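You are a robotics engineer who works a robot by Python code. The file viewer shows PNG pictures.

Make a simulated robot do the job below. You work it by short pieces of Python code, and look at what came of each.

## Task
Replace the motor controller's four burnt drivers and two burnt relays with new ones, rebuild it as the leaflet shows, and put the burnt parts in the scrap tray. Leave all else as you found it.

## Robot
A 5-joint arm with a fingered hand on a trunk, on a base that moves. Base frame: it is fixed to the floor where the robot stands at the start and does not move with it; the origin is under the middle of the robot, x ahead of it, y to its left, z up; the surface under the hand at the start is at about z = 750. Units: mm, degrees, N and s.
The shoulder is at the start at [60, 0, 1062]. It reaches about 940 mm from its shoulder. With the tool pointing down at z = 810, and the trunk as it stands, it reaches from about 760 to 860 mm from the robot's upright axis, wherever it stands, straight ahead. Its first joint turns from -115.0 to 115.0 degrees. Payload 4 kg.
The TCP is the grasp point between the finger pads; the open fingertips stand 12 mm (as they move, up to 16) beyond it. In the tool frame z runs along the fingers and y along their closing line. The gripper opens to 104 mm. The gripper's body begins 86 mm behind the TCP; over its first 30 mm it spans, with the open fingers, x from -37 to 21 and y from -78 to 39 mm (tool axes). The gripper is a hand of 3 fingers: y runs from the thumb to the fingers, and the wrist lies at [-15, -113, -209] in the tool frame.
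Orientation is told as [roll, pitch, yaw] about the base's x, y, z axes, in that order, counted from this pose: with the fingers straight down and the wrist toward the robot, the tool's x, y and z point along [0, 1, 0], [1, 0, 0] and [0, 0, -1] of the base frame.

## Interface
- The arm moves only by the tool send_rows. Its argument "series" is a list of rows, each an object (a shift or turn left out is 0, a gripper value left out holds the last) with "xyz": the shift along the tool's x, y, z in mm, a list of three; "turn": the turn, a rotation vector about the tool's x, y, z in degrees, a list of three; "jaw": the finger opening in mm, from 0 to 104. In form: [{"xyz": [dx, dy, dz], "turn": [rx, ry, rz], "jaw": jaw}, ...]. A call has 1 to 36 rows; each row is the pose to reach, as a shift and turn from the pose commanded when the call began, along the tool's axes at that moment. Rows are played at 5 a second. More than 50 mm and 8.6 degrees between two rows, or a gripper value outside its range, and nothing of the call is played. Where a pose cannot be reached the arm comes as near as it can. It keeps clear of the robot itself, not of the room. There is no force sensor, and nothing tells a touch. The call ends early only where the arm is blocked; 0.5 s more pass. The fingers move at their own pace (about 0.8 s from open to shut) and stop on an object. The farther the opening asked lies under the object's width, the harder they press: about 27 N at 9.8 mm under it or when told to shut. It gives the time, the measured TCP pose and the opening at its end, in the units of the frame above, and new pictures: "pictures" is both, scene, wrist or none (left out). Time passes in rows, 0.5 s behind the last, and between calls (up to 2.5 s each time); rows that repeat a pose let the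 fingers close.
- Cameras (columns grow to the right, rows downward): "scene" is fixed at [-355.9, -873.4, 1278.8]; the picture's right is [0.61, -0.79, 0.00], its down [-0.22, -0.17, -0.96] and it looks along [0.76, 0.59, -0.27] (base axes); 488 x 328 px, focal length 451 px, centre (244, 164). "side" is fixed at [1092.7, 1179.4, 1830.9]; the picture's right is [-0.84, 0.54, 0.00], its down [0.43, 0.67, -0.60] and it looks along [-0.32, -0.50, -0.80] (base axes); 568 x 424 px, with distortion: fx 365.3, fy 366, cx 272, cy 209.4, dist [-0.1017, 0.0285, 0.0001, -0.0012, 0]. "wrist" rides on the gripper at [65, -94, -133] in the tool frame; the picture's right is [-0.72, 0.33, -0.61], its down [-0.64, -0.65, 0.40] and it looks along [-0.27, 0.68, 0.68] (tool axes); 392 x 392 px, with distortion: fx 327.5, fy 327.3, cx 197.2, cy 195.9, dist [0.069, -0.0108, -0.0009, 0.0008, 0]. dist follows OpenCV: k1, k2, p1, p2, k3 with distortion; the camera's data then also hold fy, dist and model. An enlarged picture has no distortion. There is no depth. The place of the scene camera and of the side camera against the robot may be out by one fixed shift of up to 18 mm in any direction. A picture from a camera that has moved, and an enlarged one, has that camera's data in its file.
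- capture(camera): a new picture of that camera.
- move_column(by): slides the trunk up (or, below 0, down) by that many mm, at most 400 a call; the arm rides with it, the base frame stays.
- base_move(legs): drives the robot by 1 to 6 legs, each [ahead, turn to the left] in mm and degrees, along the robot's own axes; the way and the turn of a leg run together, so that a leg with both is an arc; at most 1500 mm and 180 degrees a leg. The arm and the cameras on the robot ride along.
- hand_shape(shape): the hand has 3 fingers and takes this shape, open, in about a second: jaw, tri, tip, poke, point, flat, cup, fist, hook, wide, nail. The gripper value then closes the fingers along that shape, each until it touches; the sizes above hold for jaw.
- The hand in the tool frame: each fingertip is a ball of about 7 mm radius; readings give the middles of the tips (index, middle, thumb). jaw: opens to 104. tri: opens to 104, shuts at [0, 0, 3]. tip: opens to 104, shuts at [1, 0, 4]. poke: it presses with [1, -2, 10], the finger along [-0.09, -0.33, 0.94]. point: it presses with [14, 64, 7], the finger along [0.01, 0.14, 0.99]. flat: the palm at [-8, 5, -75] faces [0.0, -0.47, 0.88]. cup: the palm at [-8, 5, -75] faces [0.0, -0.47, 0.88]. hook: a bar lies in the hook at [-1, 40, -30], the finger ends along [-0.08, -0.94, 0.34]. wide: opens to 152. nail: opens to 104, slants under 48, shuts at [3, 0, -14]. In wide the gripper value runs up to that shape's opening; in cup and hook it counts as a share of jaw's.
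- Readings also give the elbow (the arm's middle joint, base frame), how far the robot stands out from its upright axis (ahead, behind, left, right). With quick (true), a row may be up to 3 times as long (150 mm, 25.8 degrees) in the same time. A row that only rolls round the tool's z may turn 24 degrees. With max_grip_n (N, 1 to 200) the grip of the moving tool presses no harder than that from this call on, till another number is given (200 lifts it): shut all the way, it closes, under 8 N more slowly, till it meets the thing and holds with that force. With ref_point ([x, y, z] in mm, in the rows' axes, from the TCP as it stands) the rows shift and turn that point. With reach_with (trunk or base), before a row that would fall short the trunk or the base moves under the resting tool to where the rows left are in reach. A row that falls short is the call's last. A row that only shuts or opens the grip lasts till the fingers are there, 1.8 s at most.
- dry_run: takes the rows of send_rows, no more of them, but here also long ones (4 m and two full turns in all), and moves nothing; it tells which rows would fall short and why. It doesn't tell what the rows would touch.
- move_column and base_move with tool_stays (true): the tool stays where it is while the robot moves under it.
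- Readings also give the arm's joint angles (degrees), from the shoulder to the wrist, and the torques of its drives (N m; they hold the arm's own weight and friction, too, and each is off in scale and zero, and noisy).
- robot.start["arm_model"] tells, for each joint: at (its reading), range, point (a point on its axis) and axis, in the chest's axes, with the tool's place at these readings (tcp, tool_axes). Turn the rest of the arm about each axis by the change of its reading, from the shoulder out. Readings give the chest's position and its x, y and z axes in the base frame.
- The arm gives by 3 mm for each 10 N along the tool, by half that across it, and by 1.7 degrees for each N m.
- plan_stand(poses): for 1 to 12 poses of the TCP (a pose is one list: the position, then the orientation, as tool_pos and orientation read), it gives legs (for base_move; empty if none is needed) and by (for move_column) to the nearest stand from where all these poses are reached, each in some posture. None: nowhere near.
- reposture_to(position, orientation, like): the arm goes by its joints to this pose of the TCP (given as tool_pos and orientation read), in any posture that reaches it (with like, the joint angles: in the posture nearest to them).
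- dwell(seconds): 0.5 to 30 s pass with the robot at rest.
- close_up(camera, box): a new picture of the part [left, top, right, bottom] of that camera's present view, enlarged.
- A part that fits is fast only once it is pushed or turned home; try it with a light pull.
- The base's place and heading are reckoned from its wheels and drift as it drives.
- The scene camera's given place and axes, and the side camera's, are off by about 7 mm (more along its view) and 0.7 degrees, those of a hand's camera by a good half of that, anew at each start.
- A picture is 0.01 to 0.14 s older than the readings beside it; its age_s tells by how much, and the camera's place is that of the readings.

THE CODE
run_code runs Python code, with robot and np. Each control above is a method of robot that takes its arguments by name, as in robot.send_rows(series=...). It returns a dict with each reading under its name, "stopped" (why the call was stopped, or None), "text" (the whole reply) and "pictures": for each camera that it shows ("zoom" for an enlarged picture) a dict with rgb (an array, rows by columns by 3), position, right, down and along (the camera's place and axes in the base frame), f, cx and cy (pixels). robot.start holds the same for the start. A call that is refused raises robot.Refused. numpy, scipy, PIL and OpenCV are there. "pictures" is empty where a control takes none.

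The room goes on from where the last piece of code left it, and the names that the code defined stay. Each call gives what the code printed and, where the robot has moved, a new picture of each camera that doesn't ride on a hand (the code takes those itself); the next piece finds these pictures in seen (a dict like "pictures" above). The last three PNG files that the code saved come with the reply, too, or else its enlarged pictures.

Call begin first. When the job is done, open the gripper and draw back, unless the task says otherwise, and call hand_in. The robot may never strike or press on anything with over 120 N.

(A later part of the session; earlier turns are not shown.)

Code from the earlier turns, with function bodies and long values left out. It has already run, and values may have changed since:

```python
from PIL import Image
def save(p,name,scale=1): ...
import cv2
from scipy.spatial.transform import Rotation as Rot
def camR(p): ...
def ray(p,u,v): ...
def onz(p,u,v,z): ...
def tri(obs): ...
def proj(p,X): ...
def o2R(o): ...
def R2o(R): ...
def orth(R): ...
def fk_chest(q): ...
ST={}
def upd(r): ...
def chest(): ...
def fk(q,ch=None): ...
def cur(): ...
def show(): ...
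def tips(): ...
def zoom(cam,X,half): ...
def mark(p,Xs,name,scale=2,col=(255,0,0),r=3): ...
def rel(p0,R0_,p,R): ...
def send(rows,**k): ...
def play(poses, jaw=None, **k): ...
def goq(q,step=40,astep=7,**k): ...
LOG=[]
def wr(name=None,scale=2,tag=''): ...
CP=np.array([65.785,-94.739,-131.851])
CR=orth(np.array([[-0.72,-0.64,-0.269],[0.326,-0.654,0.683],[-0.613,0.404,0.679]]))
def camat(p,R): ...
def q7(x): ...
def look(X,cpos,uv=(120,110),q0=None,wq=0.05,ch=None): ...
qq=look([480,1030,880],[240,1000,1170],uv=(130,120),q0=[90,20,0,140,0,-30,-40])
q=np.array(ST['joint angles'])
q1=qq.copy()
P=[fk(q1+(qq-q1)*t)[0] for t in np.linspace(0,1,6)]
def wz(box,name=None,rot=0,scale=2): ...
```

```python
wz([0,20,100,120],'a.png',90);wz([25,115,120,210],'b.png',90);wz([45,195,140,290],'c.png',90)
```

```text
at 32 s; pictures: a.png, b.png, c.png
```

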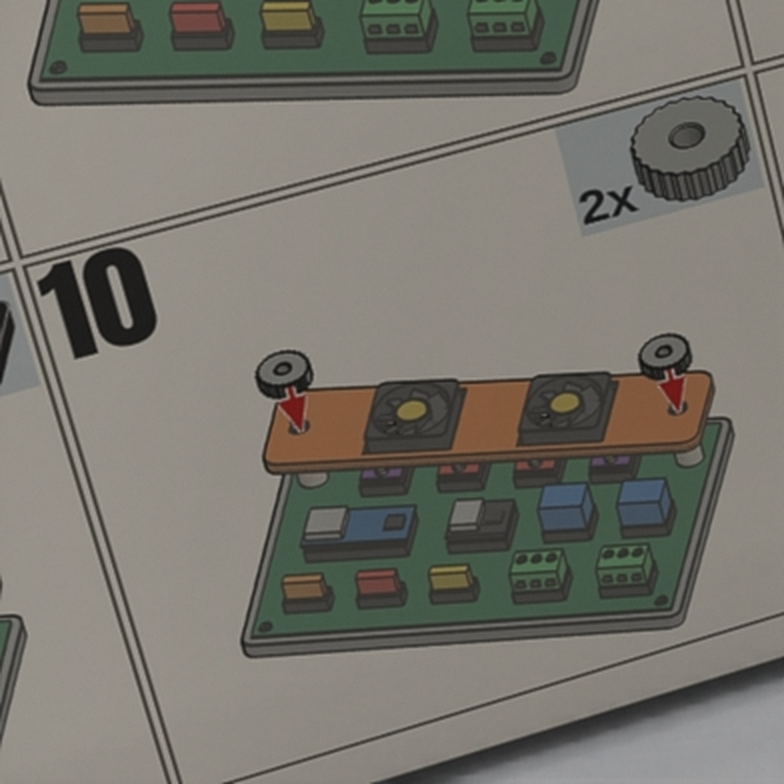

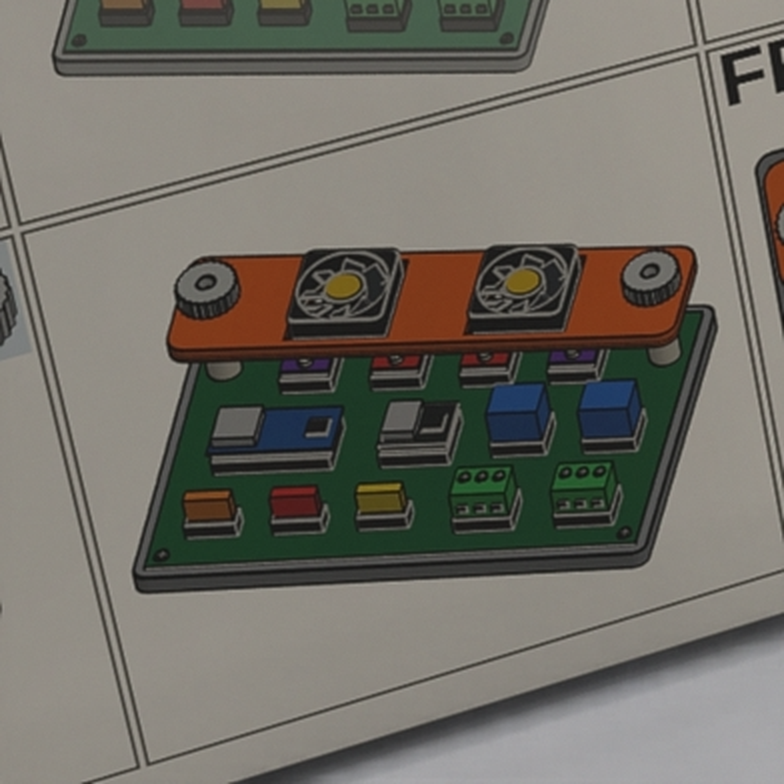

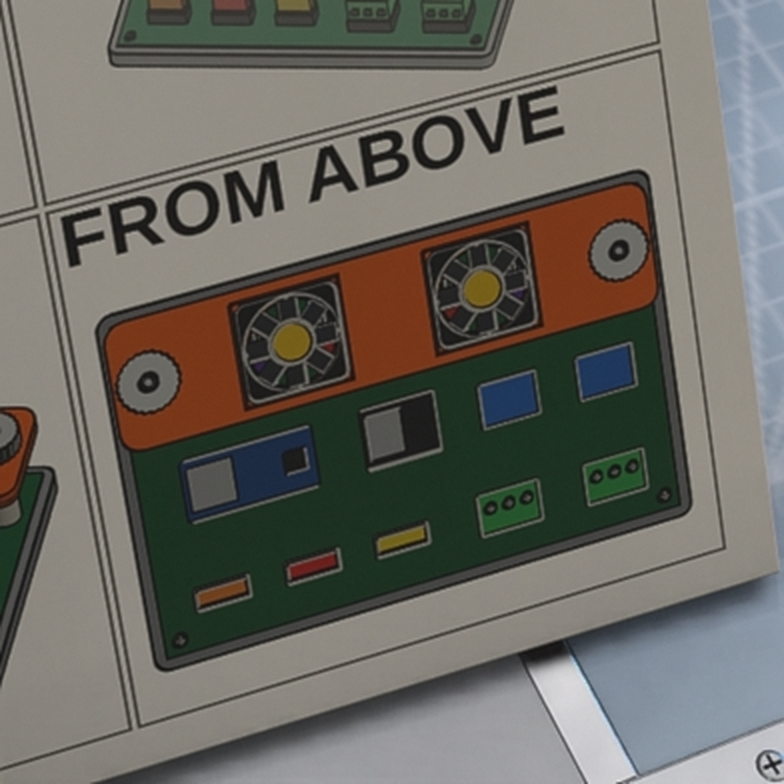

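```python
wz([115,185,210,280],'a.png',90)
q=np.array(ST['joint angles']);q[0]=68;goq(q);show();wr('b.png')
```

```text
t 34.5 pos [362.4, 1099.0, 1059.1] ori [-19.6, 10.7, 52.9] w 103.7 q [67.6, 21.9, 0.0, 144.1, 0.0, -17.8, -39.0] base [12.2, 906.6, 89.7] chest [10.3, 906.2, 1313.8] stop None
at 34 s; pictures: scene, side, a.png, b.png
```

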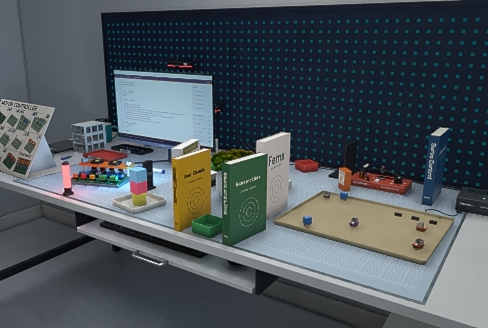

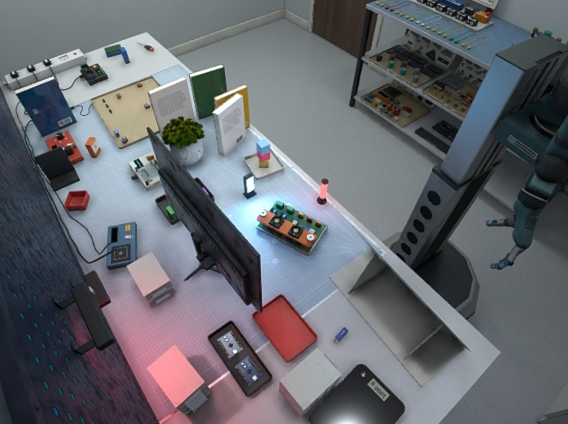

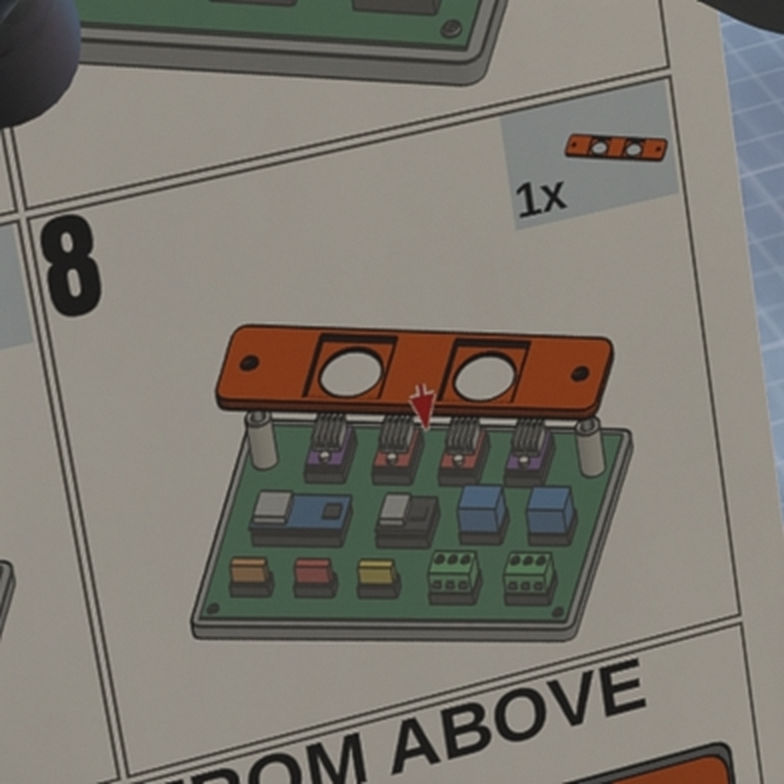

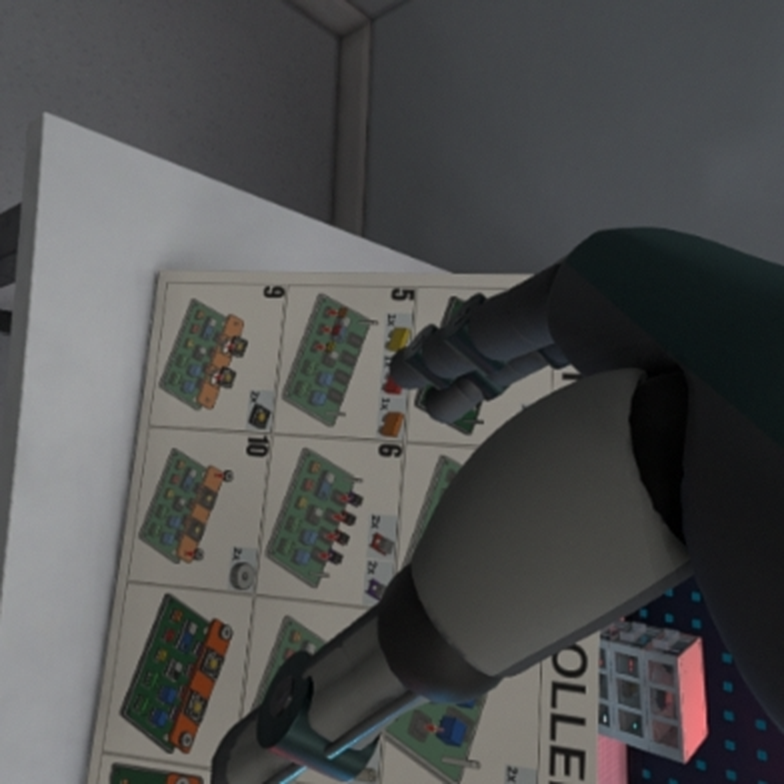

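```python
wz([68,138,148,218],'a.png',90)
q=np.array(ST['joint angles']);q[0]=82;goq(q);show();wr('b.png')
wz([120,10,260,150],'c.png',90)
```

```text
t 36.2 pos [386.3, 1005.6, 1060.4] ori [-20.1, 10.4, 38.5] w 103.7 q [82.3, 21.9, 0.0, 144.0, 0.0, -18.0, -39.4] base [12.2, 906.6, 89.7] chest [10.4, 905.9, 1313.8] stop None
at 36 s; pictures: scene, side, a.png, b.png, c.png
```

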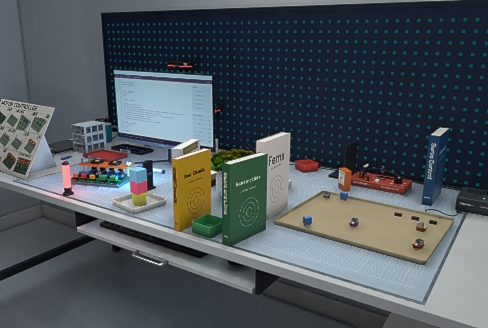

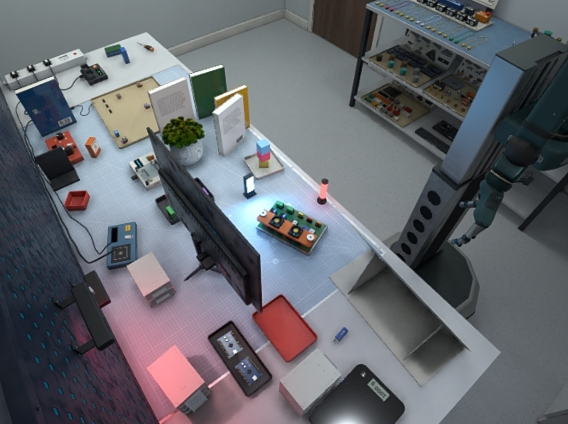

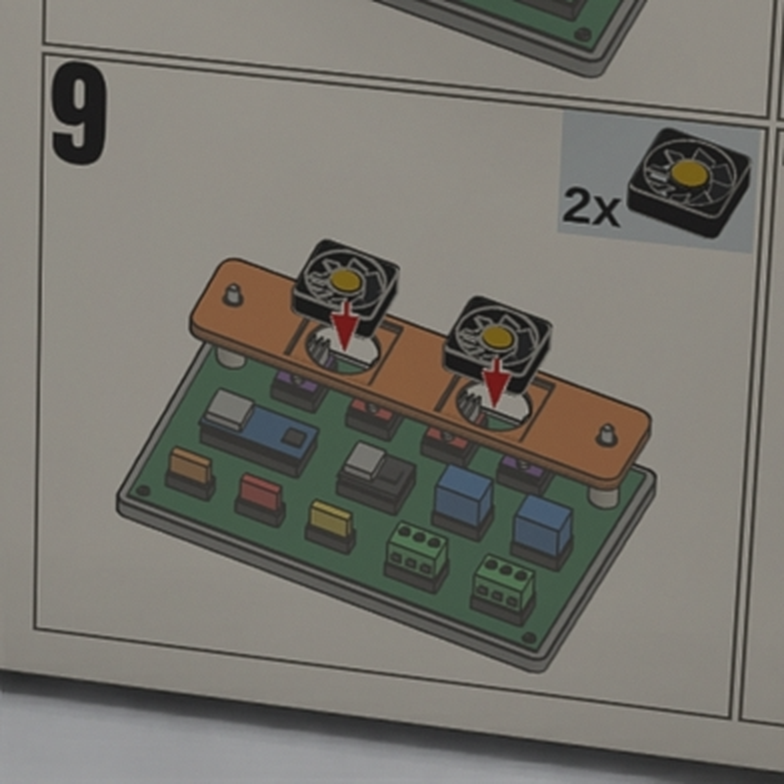

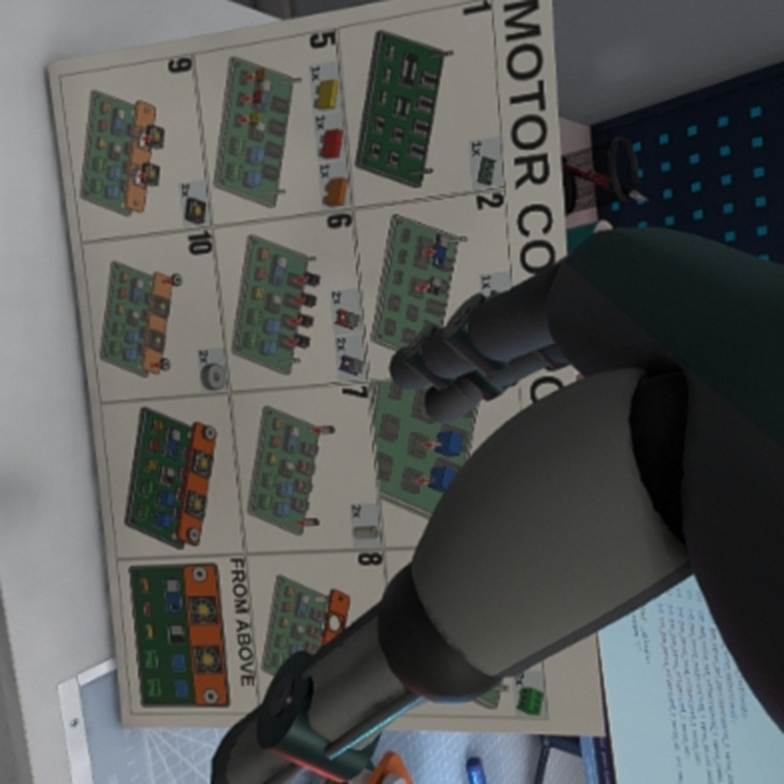

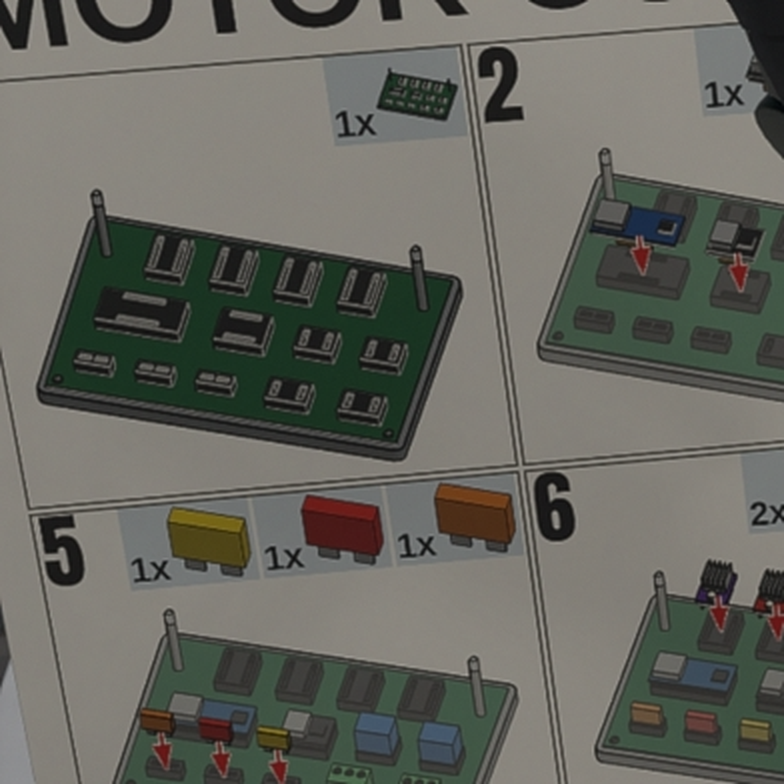

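```python
c=LOG[1]
A=onz(c,25/2,420/2,760);B=onz(c,178/2,622/2,760);print(A,B,np.degrees(np.arctan2(*(A-B)[1::-1]))-90,np.linalg.norm(A-B))
print(onz(c,174/2,348/2,810),onz(c,292/2,517/2,810))
print('scrap',[onz(c,u/2,v/2,760) for u,v in[(240,180),(315,188),(355,303),(280,304)]])
print('pen',onz(c,330/2,448/2,755),onz(c,378/2,555/2,755),'monfoot',onz(c,342/2,380/2,755),onz(c,438/2,465/2,765))
q=np.array(ST['joint angles']);q=np.array([70,15,0,115,0,13,0.]);print(fk(q)[0])
upd(robot.move_column(by=60));goq(q);show()
upd(robot.base_move(legs=[[-620,0]]));show();wr('a.png')
```

```text
[521.4 659.6 760. ] [616.5 469.4 760. ] 26.562740471315536 212.6074893846782
[637.1 706.  810. ] [717.8 531.5 810. ]
scrap [array([794.1, 972. , 760. ]), array([913.1, 988.6, 760. ]), array([922.7, 807.9, 760. ]), array([804.1, 796. , 760. ])]
pen [823.9 612.6 755. ] [849.9 484.3 755. ] monfoot [868.8 698.1 755. ] [975.  574.3 765. ]
[ 507.1 1160.6 1223.3]
t 40.0 pos [507.1, 1161.0, 1281.6] ori [0.0, -0.1, 19.8] w 103.7 q [70.0, 15.0, 0.0, 115.0, 0.0, 12.9, 0.1] base [12.2, 906.6, 89.7] chest [10.7, 905.8, 1372.1] stop None
t 43.8 pos [503.4, 533.1, 1282.4] ori [0.1, 0.0, 19.1] w 103.7 q [70.0, 15.0, 0.0, 115.0, 0.0, 12.9, 0.0] base [2.7, 282.5, 89.0] chest [3.9, 283.2, 1372.2] stop None
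at 44 s; pictures: scene, side, a.png
```

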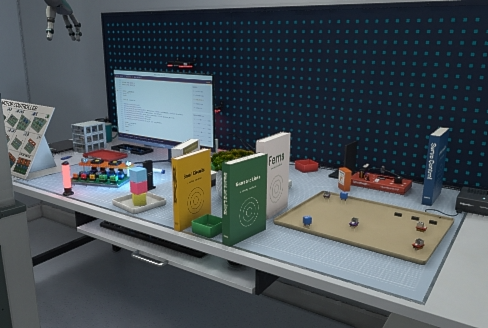

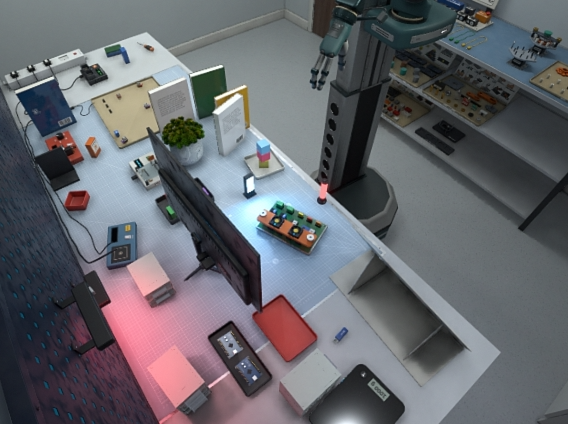

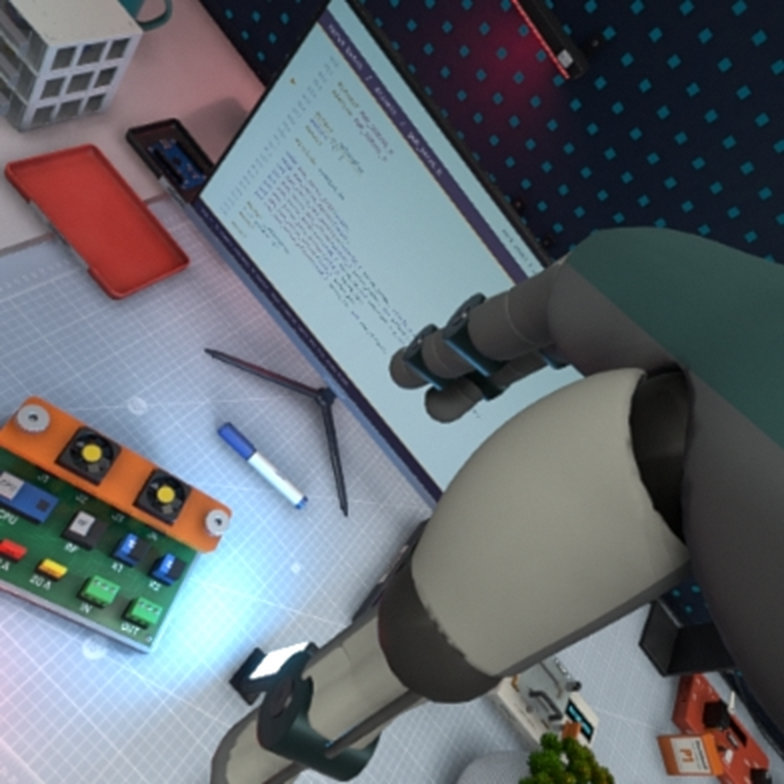

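```python
upd(robot.move_column(by=-200));show()
BC=np.array([640,590,780.])
views=[]
for cp,r7,uv in [([480,540,1080],0,(120,150)),([600,600,1100],0,(110,150)),([520,680,1090],0,(120,120)),([560,470,1080],0,(120,120)),([560,560,1080],60,(130,110)),([560,560,1080],-60,(130,110))]:
    views.append(look(BC,cp,uv,q0=[65,30,0,100,0,20,r7],wq=0.6))
```

```text
t 46.8 pos [504.8, 532.8, 1082.6] ori [0.0, 0.0, 19.1] w 103.7 q [70.0, 15.0, 0.0, 115.0, 0.0, 12.9, 0.0] base [2.7, 282.6, 89.1] chest [4.5, 282.5, 1172.2] stop None
q [74.3 41.4  0.  96.4  0.  18.3 -8.4] tcp [563.3 500.3 934.5] cam [ 477.7  545.5 1080.5] uv [[119.8 149.6]]
q [74.  53.2  0.  72.2  0.  50.3 35.3] tcp [578.7 531.3 934.6] cam [ 592.9  588.5 1099.6] uv [[109.8 149.7]]
q [68.4 41.7  0.  96.9  0.  31.7 73.6] tcp [515.8 577.1 928.5] cam [ 543.8  603.8 1099.3] uv [[120.4 118.9]]
q [ 73.6  53.8   0.   69.1   0.   37.9 -58.8] tcp [649.  498.7 948.6] cam [ 538.1  506.4 1084. ] uv [[119.7 118.9]]
q [74.1 50.4  0.  81.4  0.  42.6 24.2] tcp [549.7 518.2 914.2] cam [ 548.5  578.5 1078.6] uv [[129.5 109.2]]
q [76.1 56.   0.  69.5  0.  47.9 -7.8] tcp [590.7 488.5 917.8] cam [ 552.4  547.1 1078.4] uv [[129.8 109.4]]
at 47 s; pictures: scene, side
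```

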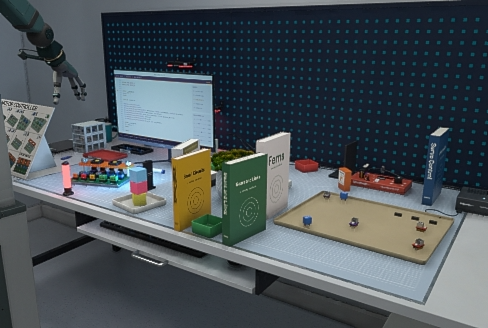

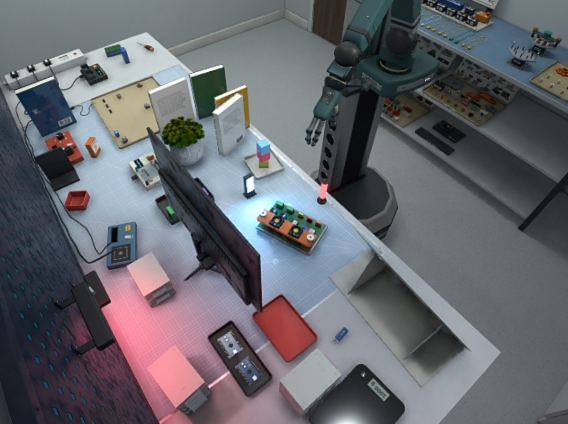

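```python
upd(robot.move_column(by=30))
CAL=[]
def shot(X,half=80,name=None,rot=0):
    # zoomed wrist picture about X
    p,R=cur();u,v=proj(camat(p,R),X)[0]
    u=min(max(u,half),392-half);v=min(max(v,half),392-half)
    return wz([u-half,v-half,u+half,v+half],name,rot)
for i,q in enumerate([views[0],views[4],views[2],views[1],views[3]]):
    goq(q);upd(robot.dwell(seconds=0.5));show()
    f=wr();z=shot(BC,130);CAL.append((f,z))
im=np.hstack([np.vstack([CAL[0][1]['rgb'],CAL[1][1]['rgb']]),np.vstack([CAL[2][1]['rgb'],CAL[3][1]['rgb']]),np.vstack([CAL[4][1]['rgb'],CAL[4][0]['rgb']])])
Image.fromarray(im).save('a.png')
```

```text
t 50.4 pos [564.9, 498.3, 965.5] ori [-3.5, 13.0, 21.4] w 103.7 q [74.5, 41.2, 0.0, 96.6, 0.0, 18.1, -8.4] base [2.7, 282.6, 89.1] chest [4.5, 283.3, 1201.7] stop None
t 52.6 pos [548.6, 522.3, 943.3] ori [2.6, 32.2, -7.6] w 103.7 q [73.8, 50.8, 0.0, 81.0, 0.0, 43.0, 24.2] base [2.7, 282.6, 89.1] chest [4.6, 283.4, 1201.7] stop None
t 55.1 pos [516.7, 577.3, 956.8] ori [11.4, 33.6, -46.1] w 103.7 q [68.5, 41.8, 0.0, 97.0, 0.0, 31.4, 73.3] base [2.7, 282.6, 89.1] chest [4.5, 283.4, 1201.7] stop None
t 57.2 pos [578.5, 532.8, 965.2] ori [2.9, 33.5, -18.5] w 103.7 q [74.0, 53.1, 0.0, 72.2, 0.0, 50.5, 35.4] base [2.7, 282.6, 89.1] chest [4.7, 283.4, 1201.7] stop None
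t 60.9 pos [648.3, 499.6, 977.6] ori [-18.0, 25.7, 65.0] w 103.7 q [73.6, 54.0, 0.0, 68.8, 0.0, 38.1, -58.8] base [2.7, 282.6, 89.1] chest [4.5, 283.3, 1201.7] stop None
at 61 s; pictures: scene, side, a.png
```

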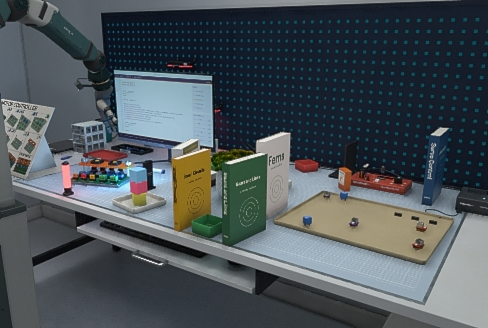

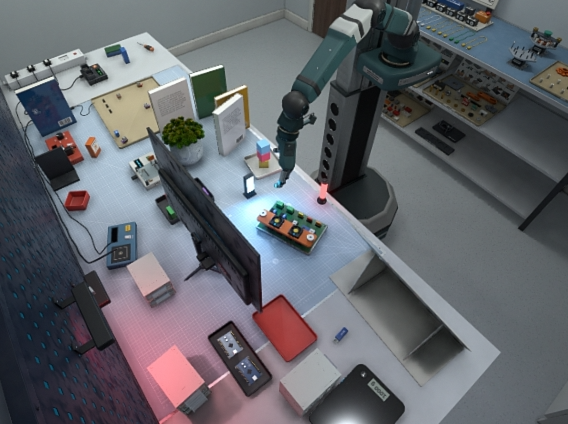

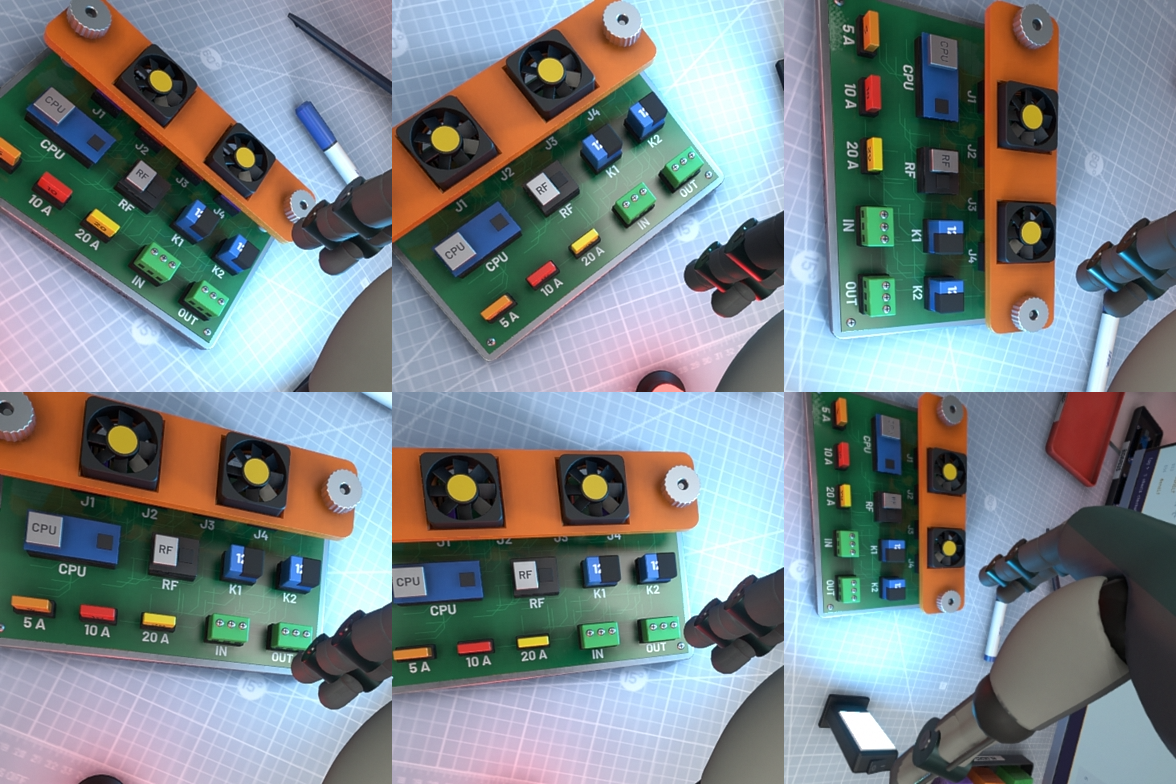

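```python
wz([135,175,200,240],'a.png');wz([80,130,180,230],'b.png')
z=zoom('scene',[655,590,770],28);save(z,'c.png',2)
```

```text
at 61 s; pictures: a.png, b.png, c.png
```

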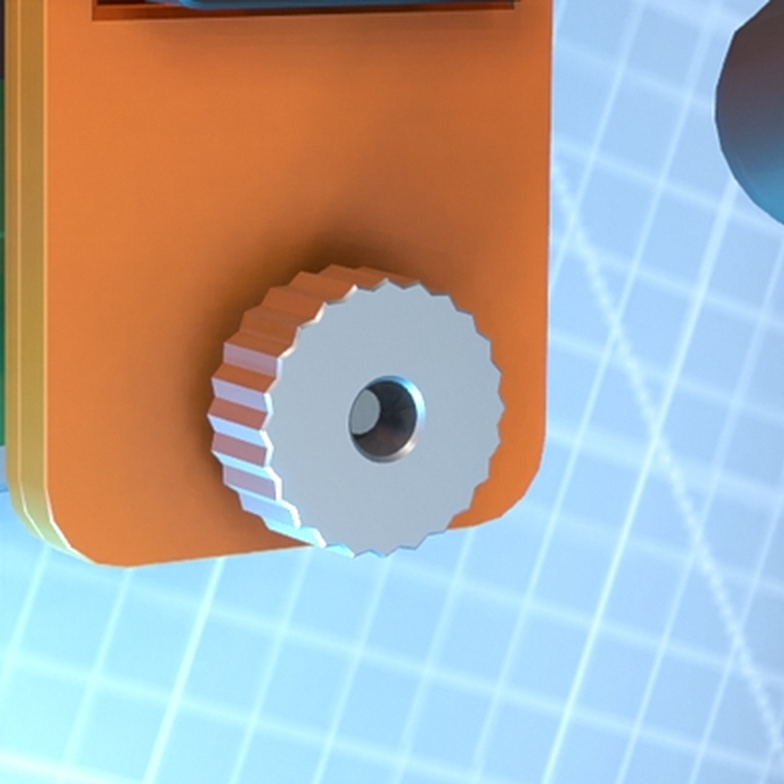

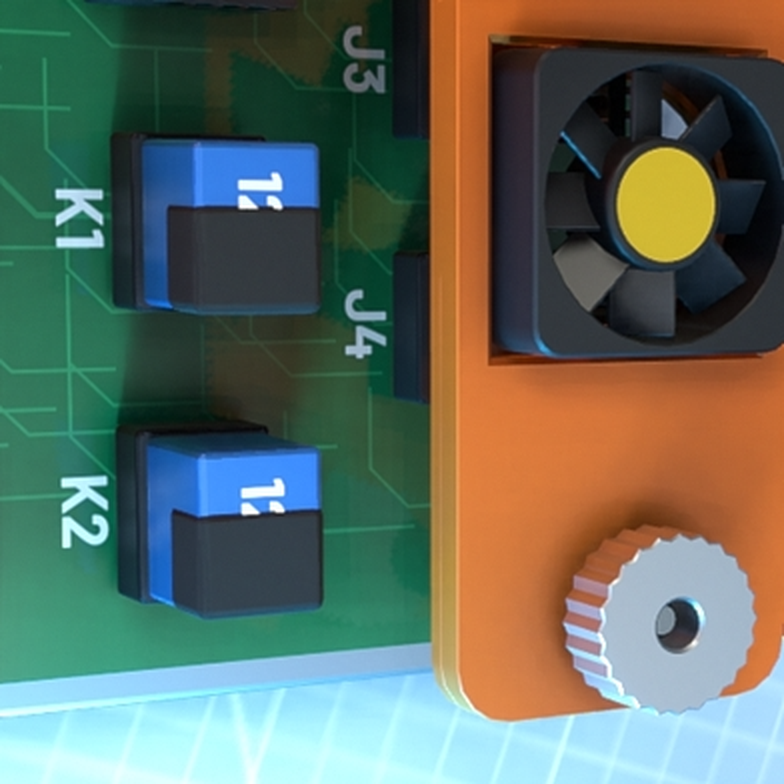

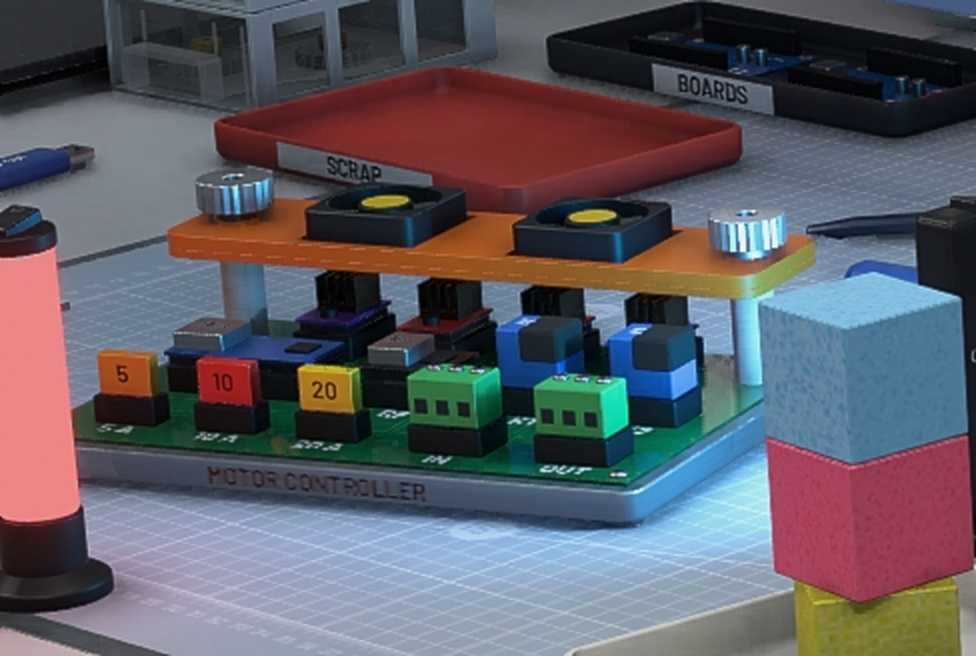

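```python
import time,pickle
def hires(box=(0,0,392,392),k=3,name=None):
    # undistorted mosaic, virtual pinhole, OpenCV pixel convention
    l,t,r_,b=box;F=327.5*k
    W=int((r_-l)*k);H=int((b-t)*k);cx=(197.2-l)*k;cy=(195.9-t)*k
    nx=int(np.ceil((r_-l)/(392/k*0.9)));ny=int(np.ceil((b-t)/(392/k*0.9)));s=min(392/k,392)
    acc=np.zeros((H,W,3));wt=np.zeros((H,W))
    for x in (np.linspace(l,r_-s,nx) if nx>1 else [(l+r_-s)/2]):
        for y in (np.linspace(t,b-s,ny) if ny>1 else [(t+b-s)/2]):
            x=min(max(x,0),392-s);y=min(max(y,0),392-s)
            z=wz([x,y,x+s,y+s]);a=F/z['f']
            M=np.array([[a,0,cx-a*(z['cx']-.5)],[0,a,cy-a*(z['cy']-.5)]])
            h,w_=z['rgb'].shape[:2];m=np.outer(np.minimum(np.arange(h),np.arange(h)[::-1]),np.minimum(np.arange(w_),np.arange(w_)[::-1])).astype('f4')
            m=cv2.warpAffine(m,M,(W,H));acc+=cv2.warpAffine(np.asarray(z['rgb']),M,(W,H),flags=cv2.INTER_CUBIC)*m[...,None];wt+=m
    im=(acc/np.maximum(wt,1e-6)[...,None]).clip(0,255).astype('uint8')
    p=dict(rgb=im,f=F,cx=cx,cy=cy,position=z['position'],right=z['right'],down=z['down'],along=z['along'],tool=cur(),st=dict(ST))
    if name: Image.fromarray(im).save(name)
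    return p
t0=time.time();h=hires((0,0,300,300),3,'a.png');print(time.time()-t0)
z=wz([100,100,200,200]);print({a:b for a,b in z.items() if a not in('rgb','st')})
HC=[h]
```

```text
13.65847635269165
{'position': array([ 541.3,  507.3, 1114.1]), 'right': array([0.7, 0.4, 0.6]), 'down': array([ 0.4, -0.9,  0.1]), 'along': array([ 0.6,  0.1, -0.8]), 'f': 1290.5, 'cx': 380.9, 'cy': 375.6, 'age_s': 0.033, 'tool': (array([648.3, 499.6, 977.6]), array([[-0.9,  0.4,  0.1],
       [ 0.3,  0.8, -0.5],
       [-0.3, -0.4, -0.9]]))}
at 61 s; pictures: a.png
```

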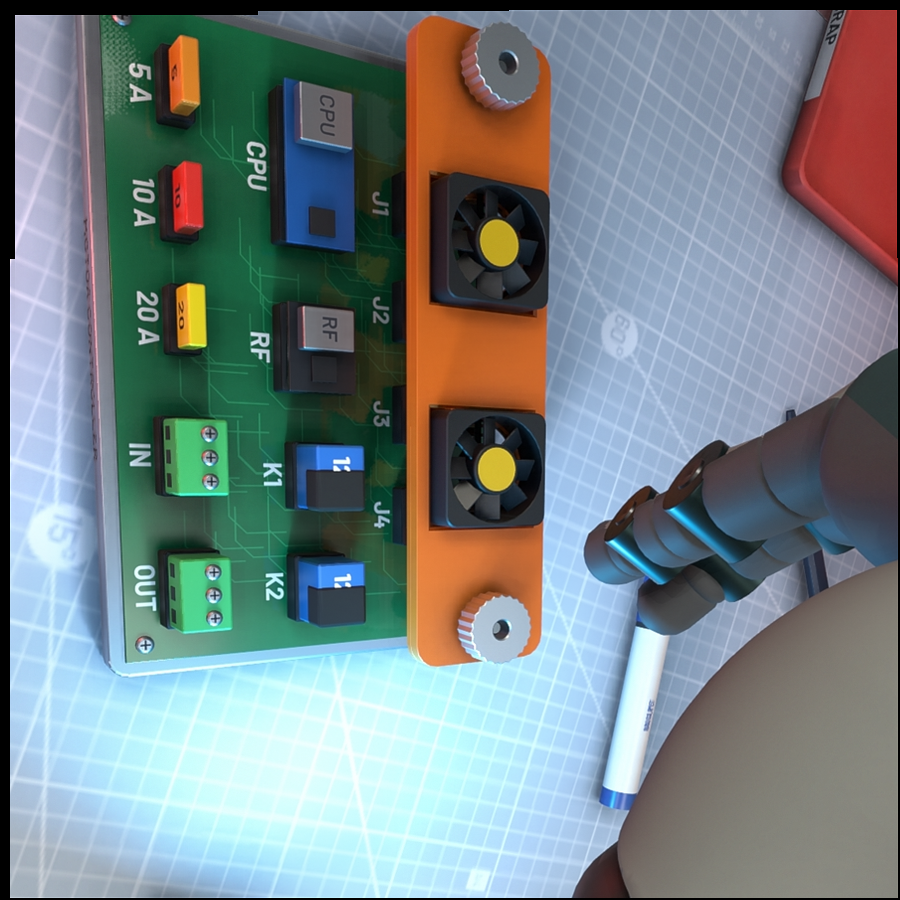

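```python
v2=[]
for cp,r7,uv in [([600,600,1130],-60,(110,130)),([470,560,1080],0,(120,130)),([640,560,1100],0,(110,130)),([520,640,1090],90,(120,110)),([620,640,1100],120,(120,110))]:
    v2.append(look(BC,cp,uv,q0=[65,40,0,90,0,20,r7],wq=0.8))
for q in v2:
    p,R=fk(q);print(p,(p+np.array(ST['fingertips'])@R.T)[:,2])
```

```text
q [  62.4   59.1    0.    59.7    0.    46.  -137. ] tcp [660.  634.2 982.7] cam [ 601.7  553.8 1126.9] uv [[109.  129.3]]
q [ 75.2  43.3   0.  101.4   0.   13.9  10.2] tcp [534.9 496.8 924.3] cam [ 475.9  548.2 1081. ] uv [[119.9 129.5]]
q [75.6 64.2  0.  55.5  0.  61.2 16.4] tcp [597.3 511.1 937.3] cam [ 606.9  577.3 1099.3] uv [[109.2 129.4]]
q [ 65.   44.    0.  101.5   0.   21.7  93.5] tcp [504.7 604.9 922.5] cam [ 533.6  609.3 1095.3] uv [[119.8 108.9]]
q [ 61.1  53.2   0.   78.6   0.   44.4 125.4] tcp [553.2 657.5 933.2] cam [ 608.6  640.4 1098.5] uv [[119.6 109.3]]
[660.  634.2 982.7] [ 937.6  939.1 1024.9]
[534.9 496.8 924.3] [906.  903.8 938.4]
[597.3 511.1 937.3] [899.7 898.4 972.2]
[504.7 604.9 922.5] [887.3 882.2 956.3]
[553.2 657.5 933.2] [895.  892.7 968.9]
at 61 s; pictures: none, as the robot has not moved
```

```python
upd(robot.move_column(by=40))
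for q in [v2[0],views[3],v2[1],v2[2],v2[3],v2[4]]:
    goq(q);upd(robot.dwell(seconds=0.5));show()
    HC.append(hires((0,0,280,280),2.6))
im=np.hstack([np.vstack([HC[i]['rgb'],HC[i+1]['rgb']]) for i in (1,3,5)])
Image.fromarray(im).resize((im.shape[1]*2//3,im.shape[0]*2//3)).save('a.png')
```

```text
t 65.6 pos [660.6, 635.6, 1019.4] ori [-15.5, 47.3, 153.3] w 103.7 q [62.4, 59.3, 0.0, 59.6, 0.0, 45.7, -137.0] base [2.7, 282.6, 89.1] chest [4.7, 282.9, 1239.2] stop None
t 69.3 pos [649.2, 497.7, 1016.8] ori [-18.1, 25.7, 64.7] w 103.7 q [73.7, 53.7, 0.0, 69.2, 0.0, 37.9, -58.8] base [2.7, 282.6, 89.1] chest [4.8, 282.9, 1239.2] stop None
t 72.4 pos [534.3, 495.6, 960.4] ori [3.7, 15.9, 5.7] w 103.7 q [75.3, 43.4, 0.0, 101.5, 0.0, 13.6, 9.9] base [2.7, 282.6, 89.1] chest [4.7, 282.8, 1239.2] stop None
t 74.1 pos [599.3, 511.5, 975.5] ori [-0.3, 37.9, -3.1] w 103.7 q [75.6, 64.6, 0.0, 54.8, 0.0, 61.5, 16.4] base [2.7, 282.6, 89.1] chest [4.7, 282.9, 1239.2] stop None
t 77.0 pos [504.1, 603.8, 961.4] ori [15.9, 36.6, -59.7] w 103.7 q [65.0, 43.9, 0.0, 101.8, 0.0, 21.5, 93.4] base [2.7, 282.6, 89.1] chest [4.8, 282.9, 1239.2] stop None
t 78.9 pos [552.8, 658.0, 967.9] ori [4.0, 39.2, -95.1] w 103.7 q [61.1, 53.4, 0.0, 78.9, 0.0, 43.8, 125.6] base [2.7, 282.6, 89.1] chest [4.6, 282.8, 1239.2] stop None
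at 79 s; pictures: scene, side, a.png
```

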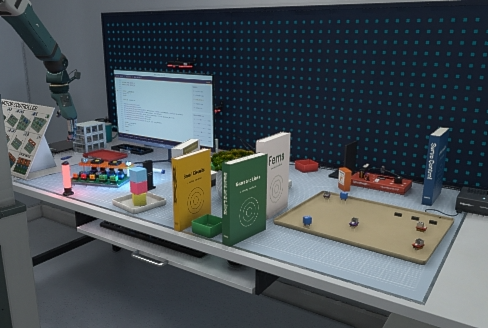

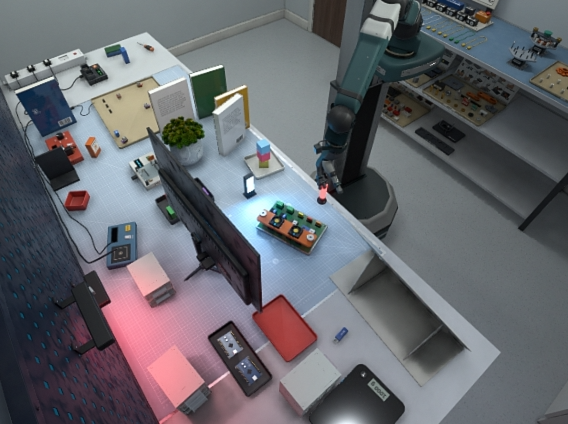

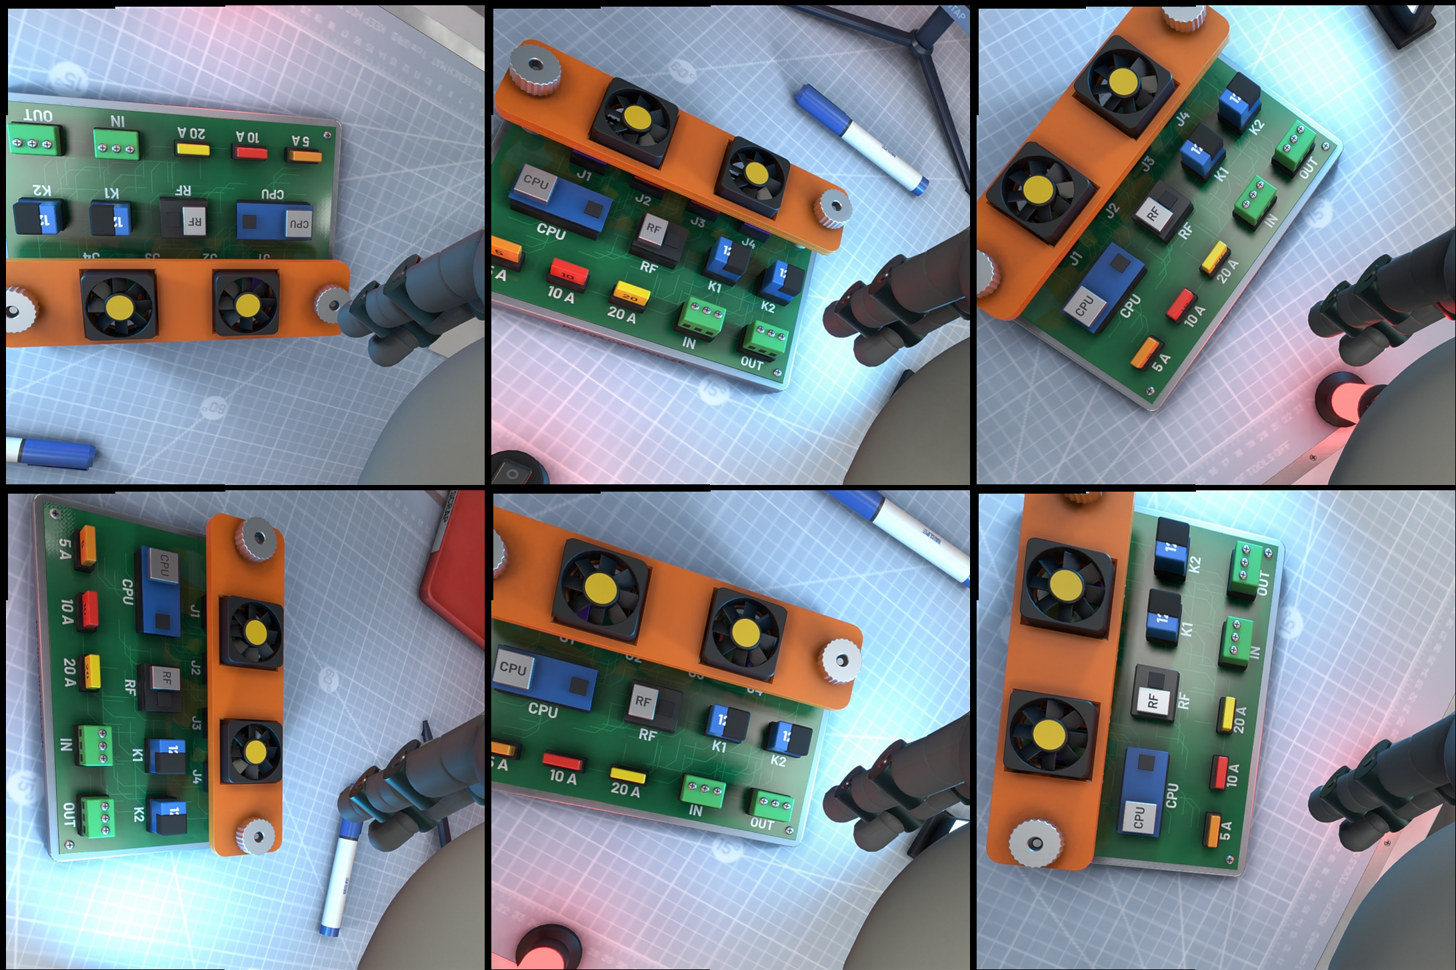

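```python
from scipy.sparse import lil_matrix
def ortho(p,c,ang,half,res,z):
    # top view; picture up = direction ang, right = ang-90
    n=(int(2*half[0]*res),int(2*half[1]*res));e1=np.array([np.sin(np.radians(ang)),-np.cos(np.radians(ang)),0]);e2=np.array([-np.cos(np.radians(ang)),-np.sin(np.radians(ang)),0])
    U,V=np.meshgrid(np.arange(n[0]),np.arange(n[1]))
    X=np.array([c[0],c[1],z])+((U-n[0]/2)/res)[...,None]*e1+((V-n[1]/2)/res)[...,None]*e2
    uv=proj(p,X.reshape(-1,3)).reshape(n[1],n[0],2).astype('f4')
    return cv2.remap(np.asarray(p['rgb']),uv[...,0],uv[...,1],cv2.INTER_CUBIC),uv,X
def tracks(V,c,ang,half,z,res=3,tol=3.0):
    sift=cv2.SIFT_create(contrastThreshold=0.02);Fs=[]
    for p in V:
        im,uv,X=ortho(p,c,ang,half,res,z);g=cv2.cvtColor(im,cv2.COLOR_RGB2GRAY)
        kp=sift.detect(g,cv2.erode((g>3).astype('uint8'),np.ones((15,15),'uint8')))
        seen_=set();k2=[]
        for k in kp:
            key=(round(k.pt[0],1),round(k.pt[1],1))
            if key in seen_ or k.size>25: continue
            seen_.add(key);k.angle=0;k2.append(k)
        kp,de=sift.compute(g,k2);pt=np.array([k.pt for k in kp],'f4')
        px=np.stack([cv2.remap(uv[...,j],pt[:,:1],pt[:,1:],cv2.INTER_LINEAR)[:,0] for j in(0,1)],1)
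        Fs.append((pt,px,de))
    par={}
    def fnd(a):
        while par.setdefault(a,a)!=a:a=par[a]
        return a
    bf=cv2.BFMatcher()
    for i in range(len(V)):
        for j in range(i):
            for m,n in bf.knnMatch(Fs[i][2],Fs[j][2],k=2):
                if m.distance<0.7*n.distance and np.linalg.norm(Fs[i][0][m.queryIdx]-Fs[j][0][m.trainIdx])<35*res:
                    par[fnd((i,m.queryIdx))]=fnd((j,m.trainIdx))
    G={}
    for a in list(par):G.setdefault(fnd(a),[]).append(a)
    out=[]
    for g in G.values():
        if len(g)>=3 and len({a[0] for a in g})==len(g):
            ob=[(i,*Fs[i][1][k]) for i,k in g];X,e=tri([(V[i],u,v) for i,u,v in ob])
            if e.max()<tol*3 and 730<X[2]<840: out.append((X,ob))
    return out
VV=HC+[c[1] for c in CAL]
TR=tracks(VV,BC,26,(150,120),762);print(len(TR),np.bincount([o[0] for t in TR for o in t[1]]))
def ba(V,TR,he0,fixhe=False,sp=0.3,sr=0.08,it=40):
    nv=len(V);ob=np.array([(k,*o) for k,t in enumerate(TR) for o in t[1]]);ki=ob[:,0].astype(int);vi=ob[:,1].astype(int)
    P=np.array([p['tool'][0] for p in V]);Rt=np.array([p['tool'][1] for p in V]);F=np.array([p['f'] for p in V]);C=np.array([(p['cx'],p['cy']) for p in V])
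    def f(x):
        d=x[7:7+6*nv].reshape(nv,6);X=x[7+6*nv:].reshape(-1,3)
        R=Rt@Rot.from_rotvec(np.radians(d[:,3:])).as_matrix();cp=P+d[:,:3]+R@(CP+x[:3]);cR=R@CR@Rot.from_rotvec(np.radians(x[3:6])).as_matrix()
        c=np.einsum('nij,ni->nj',cR[vi],X[ki]-cp[vi]);e=(c[:,:2]/c[:,2:]*(1+x[6]/100)-(ob[:,2:]-C[vi])/F[vi,None])*850/0.6
        e=e/(1+(e**2).sum(1,keepdims=True)/4)**.25
        return np.r_[e.ravel(),(d[:,:3]/sp).ravel(),(d[:,3:]/sr).ravel(),(x[:7]-he0)/(np.array([5,5,5,.5,.5,.5,.5])*(1e-4 if fixhe else 1))]
    x0=np.r_[he0,np.zeros(6*nv),np.array([t[0] for t in TR]).ravel()]
    n=len(ob);J=lil_matrix((2*n+6*nv+7,len(x0)),dtype=int)
    for a in range(n):
        J[2*a:2*a+2,:7]=1;J[2*a:2*a+2,7+6*vi[a]:13+6*vi[a]]=1;J[2*a:2*a+2,7+6*nv+3*ki[a]:10+6*nv+3*ki[a]]=1
    for v in range(nv):
        for j in range(3):J[2*n+3*v+j,7+6*v+j]=1;J[2*n+3*nv+3*v+j,10+6*v+j]=1
    for j in range(7):J[2*n+6*nv+j,j]=1
    from scipy.optimize._numdiff import approx_derivative,group_columns
    from scipy.sparse.linalg import spsolve
    import scipy.sparse as sps
    g=group_columns(J);x=x0.copy()
    for _ in range(it):
        r=f(x);Jm=approx_derivative(f,x,method='2-point',abs_step=1e-5,sparsity=(J,g)).tocsc()
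        H=(Jm.T@Jm+1e-6*sps.eye(len(x))).tocsc();dx=-spsolve(H,Jm.T@r)*0.6;x+=dx
        if np.abs(dx[:7+6*nv]).max()<1e-3:break
    r=f(x);e=np.linalg.norm(r[:2*n].reshape(-1,2),axis=1)
    sd_=np.sqrt([spsolve(H,np.eye(len(x))[j])[j] for j in range(7)])
    return x[:7],x[7:7+6*nv].reshape(nv,6),x[7+6*nv:].reshape(-1,3),e,ki,sd_
np.set_printoptions(precision=2)
he,dv,X,e,ki,sd_=ba(VV,TR,np.zeros(7));print(he,np.median(e),np.percentile(e,90))
bad=set(ki[e>2]);TR=[(X[k],t[1]) for k,t in enumerate(TR) if k not in bad];print(len(TR))
he,dv,X,e,ki,sd_=ba(VV,TR,np.zeros(7));print(he,sd_,np.median(e));print(dv)
print(np.histogram(X[:,2],bins=np.arange(740,820,2)))
```

```text
980 [470 413 469 492 409 497 348 377 444 425 364 420]
[-1.79  4.18  0.75 -0.28  0.57 -0.12  0.08] 0.36843857583587625 1.2946721359990647
825
[-1.65  4.37  0.95 -0.32  0.54  0.01  0.13] [0.25 1.2  1.27 0.07 0.04 0.16 0.07] 0.3171797783308351
[[ 0.4  -0.07 -0.26  0.03  0.02  0.1 ]
 [ 0.3  -0.29  0.17  0.04  0.03 -0.08]
 [-0.27  0.37 -0.17 -0.08 -0.01  0.02]
 [ 0.15  0.29  0.47 -0.11  0.08 -0.01]
 [-0.04  0.15 -0.   -0.05  0.   -0.07]
 [-0.16  0.46 -0.56  0.08 -0.01  0.03]
 [ 0.07 -0.61  0.45 -0.09  0.05  0.  ]
 [-0.79  0.65 -0.07  0.08  0.08 -0.15]
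 [ 0.62 -0.4  -0.57  0.03 -0.16 -0.05]
 [-0.62 -0.15  0.37  0.01 -0.08  0.03]
 [-0.21 -0.21  0.11  0.01 -0.    0.06]
 [ 0.54 -0.19  0.08  0.03 -0.01  0.13]]
(array([  0,   2,   1,  11, 190,   5,   1,   0,   1,   8,  33, 249,  11,   5,   2,   2,   6,  11,   9,   7,  16,  43,  10,  18,   2,  38,   4,   0,   0,   1,
         1,   1,  11,   6,   7,  18,  20,  15,   9]), array([740, 742, 744, 746, 748, 750, 752, 754, 756, 758, 760, 762, 764, 766, 768, 770, 772, 774, 776, 778, 780, 782, 784, 786, 788, 790, 792, 794, 796, 798,
       800, 802, 804, 806, 808, 810, 812, 814, 816, 818]))
at 79 s; pictures: none, as the robot has not moved
```

```python
CP0,CR0=CP.copy(),CR.copy();HE=he.copy()
def setHE(h):
    global CP,CR,HE
    HE=np.array(h);CP=CP0+HE[:3];CR=CR0@Rot.from_rotvec(np.radians(HE[3:6])).as_matrix()
setHE(he)
def fix(p,d=None):
    P,R=p['tool'];q=dict(p)
    if d is not None:P=P+d[:3];R=R@Rot.from_rotvec(np.radians(d[3:])).as_matrix()
    M=R@CR;q.update(position=P+R@CP,right=M[:,0],down=M[:,1],along=M[:,2],tool=(P,R))
    if not p.get('fixed'): q['f']=p['f']*(1+HE[6]/100);q['fixed']=True
    return q
VF=[fix(p,d) for p,d in zip(VV,dv)];XB=X.copy();TRB=TR
def plane(X,lo,hi):
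    S=X[(X[:,2]>lo)&(X[:,2]<hi)];A=np.c_[S[:,0]-640,S[:,1]-590,np.ones(len(S))];c=np.linalg.lstsq(A,S[:,2],rcond=None)[0];print(len(S),c*[1000,1000,1],np.std(A@c-S[:,2]))
plane(X,747,751);plane(X,761,765)
def grid(im,res,step=10,name=None,off=(0,0)):
    im=im.copy();h,w=im.shape[:2];ov=im.copy()
    for k in range(-40,41):
        x=int(round(w/2+k*step*res));y=int(round(h/2+k*step*res))
        cv2.line(ov,(x,0),(x,h),(255,255,0),1);cv2.line(ov,(0,y),(w,y),(255,255,0),1)
    im=cv2.addWeighted(im,.75,ov,.25,0)
    for k in range(-40,41):
        x=int(round(w/2+k*step*res));y=int(round(h/2+k*step*res))
        cv2.putText(im,'%g'%(k*step+off[0]),(x+1,10),0,.33,(255,255,255),1);cv2.putText(im,'%g'%(-k*step+off[1]),(0,y-1),0,.33,(255,255,255),1)
    if name:Image.fromarray(im).save(name)
    return im
ims=[ortho(p,BC,26,(130,90),4.5,763)[0] for p in VF[:7]]
grid(np.median(ims,0).astype('uint8'),4.5,name='a.png')
ims=[ortho(p,BC,26,(130,90),4.5,807)[0] for p in VF[:7]]
grid(np.median(ims,0).astype('uint8'),4.5,name='b.png');
```

```text
204 [  2.52   1.11 748.67] 0.39106145609894954
285 [ -1.06   1.79 762.47] 0.49968855982603655
at 79 s; pictures: a.png, b.png
```

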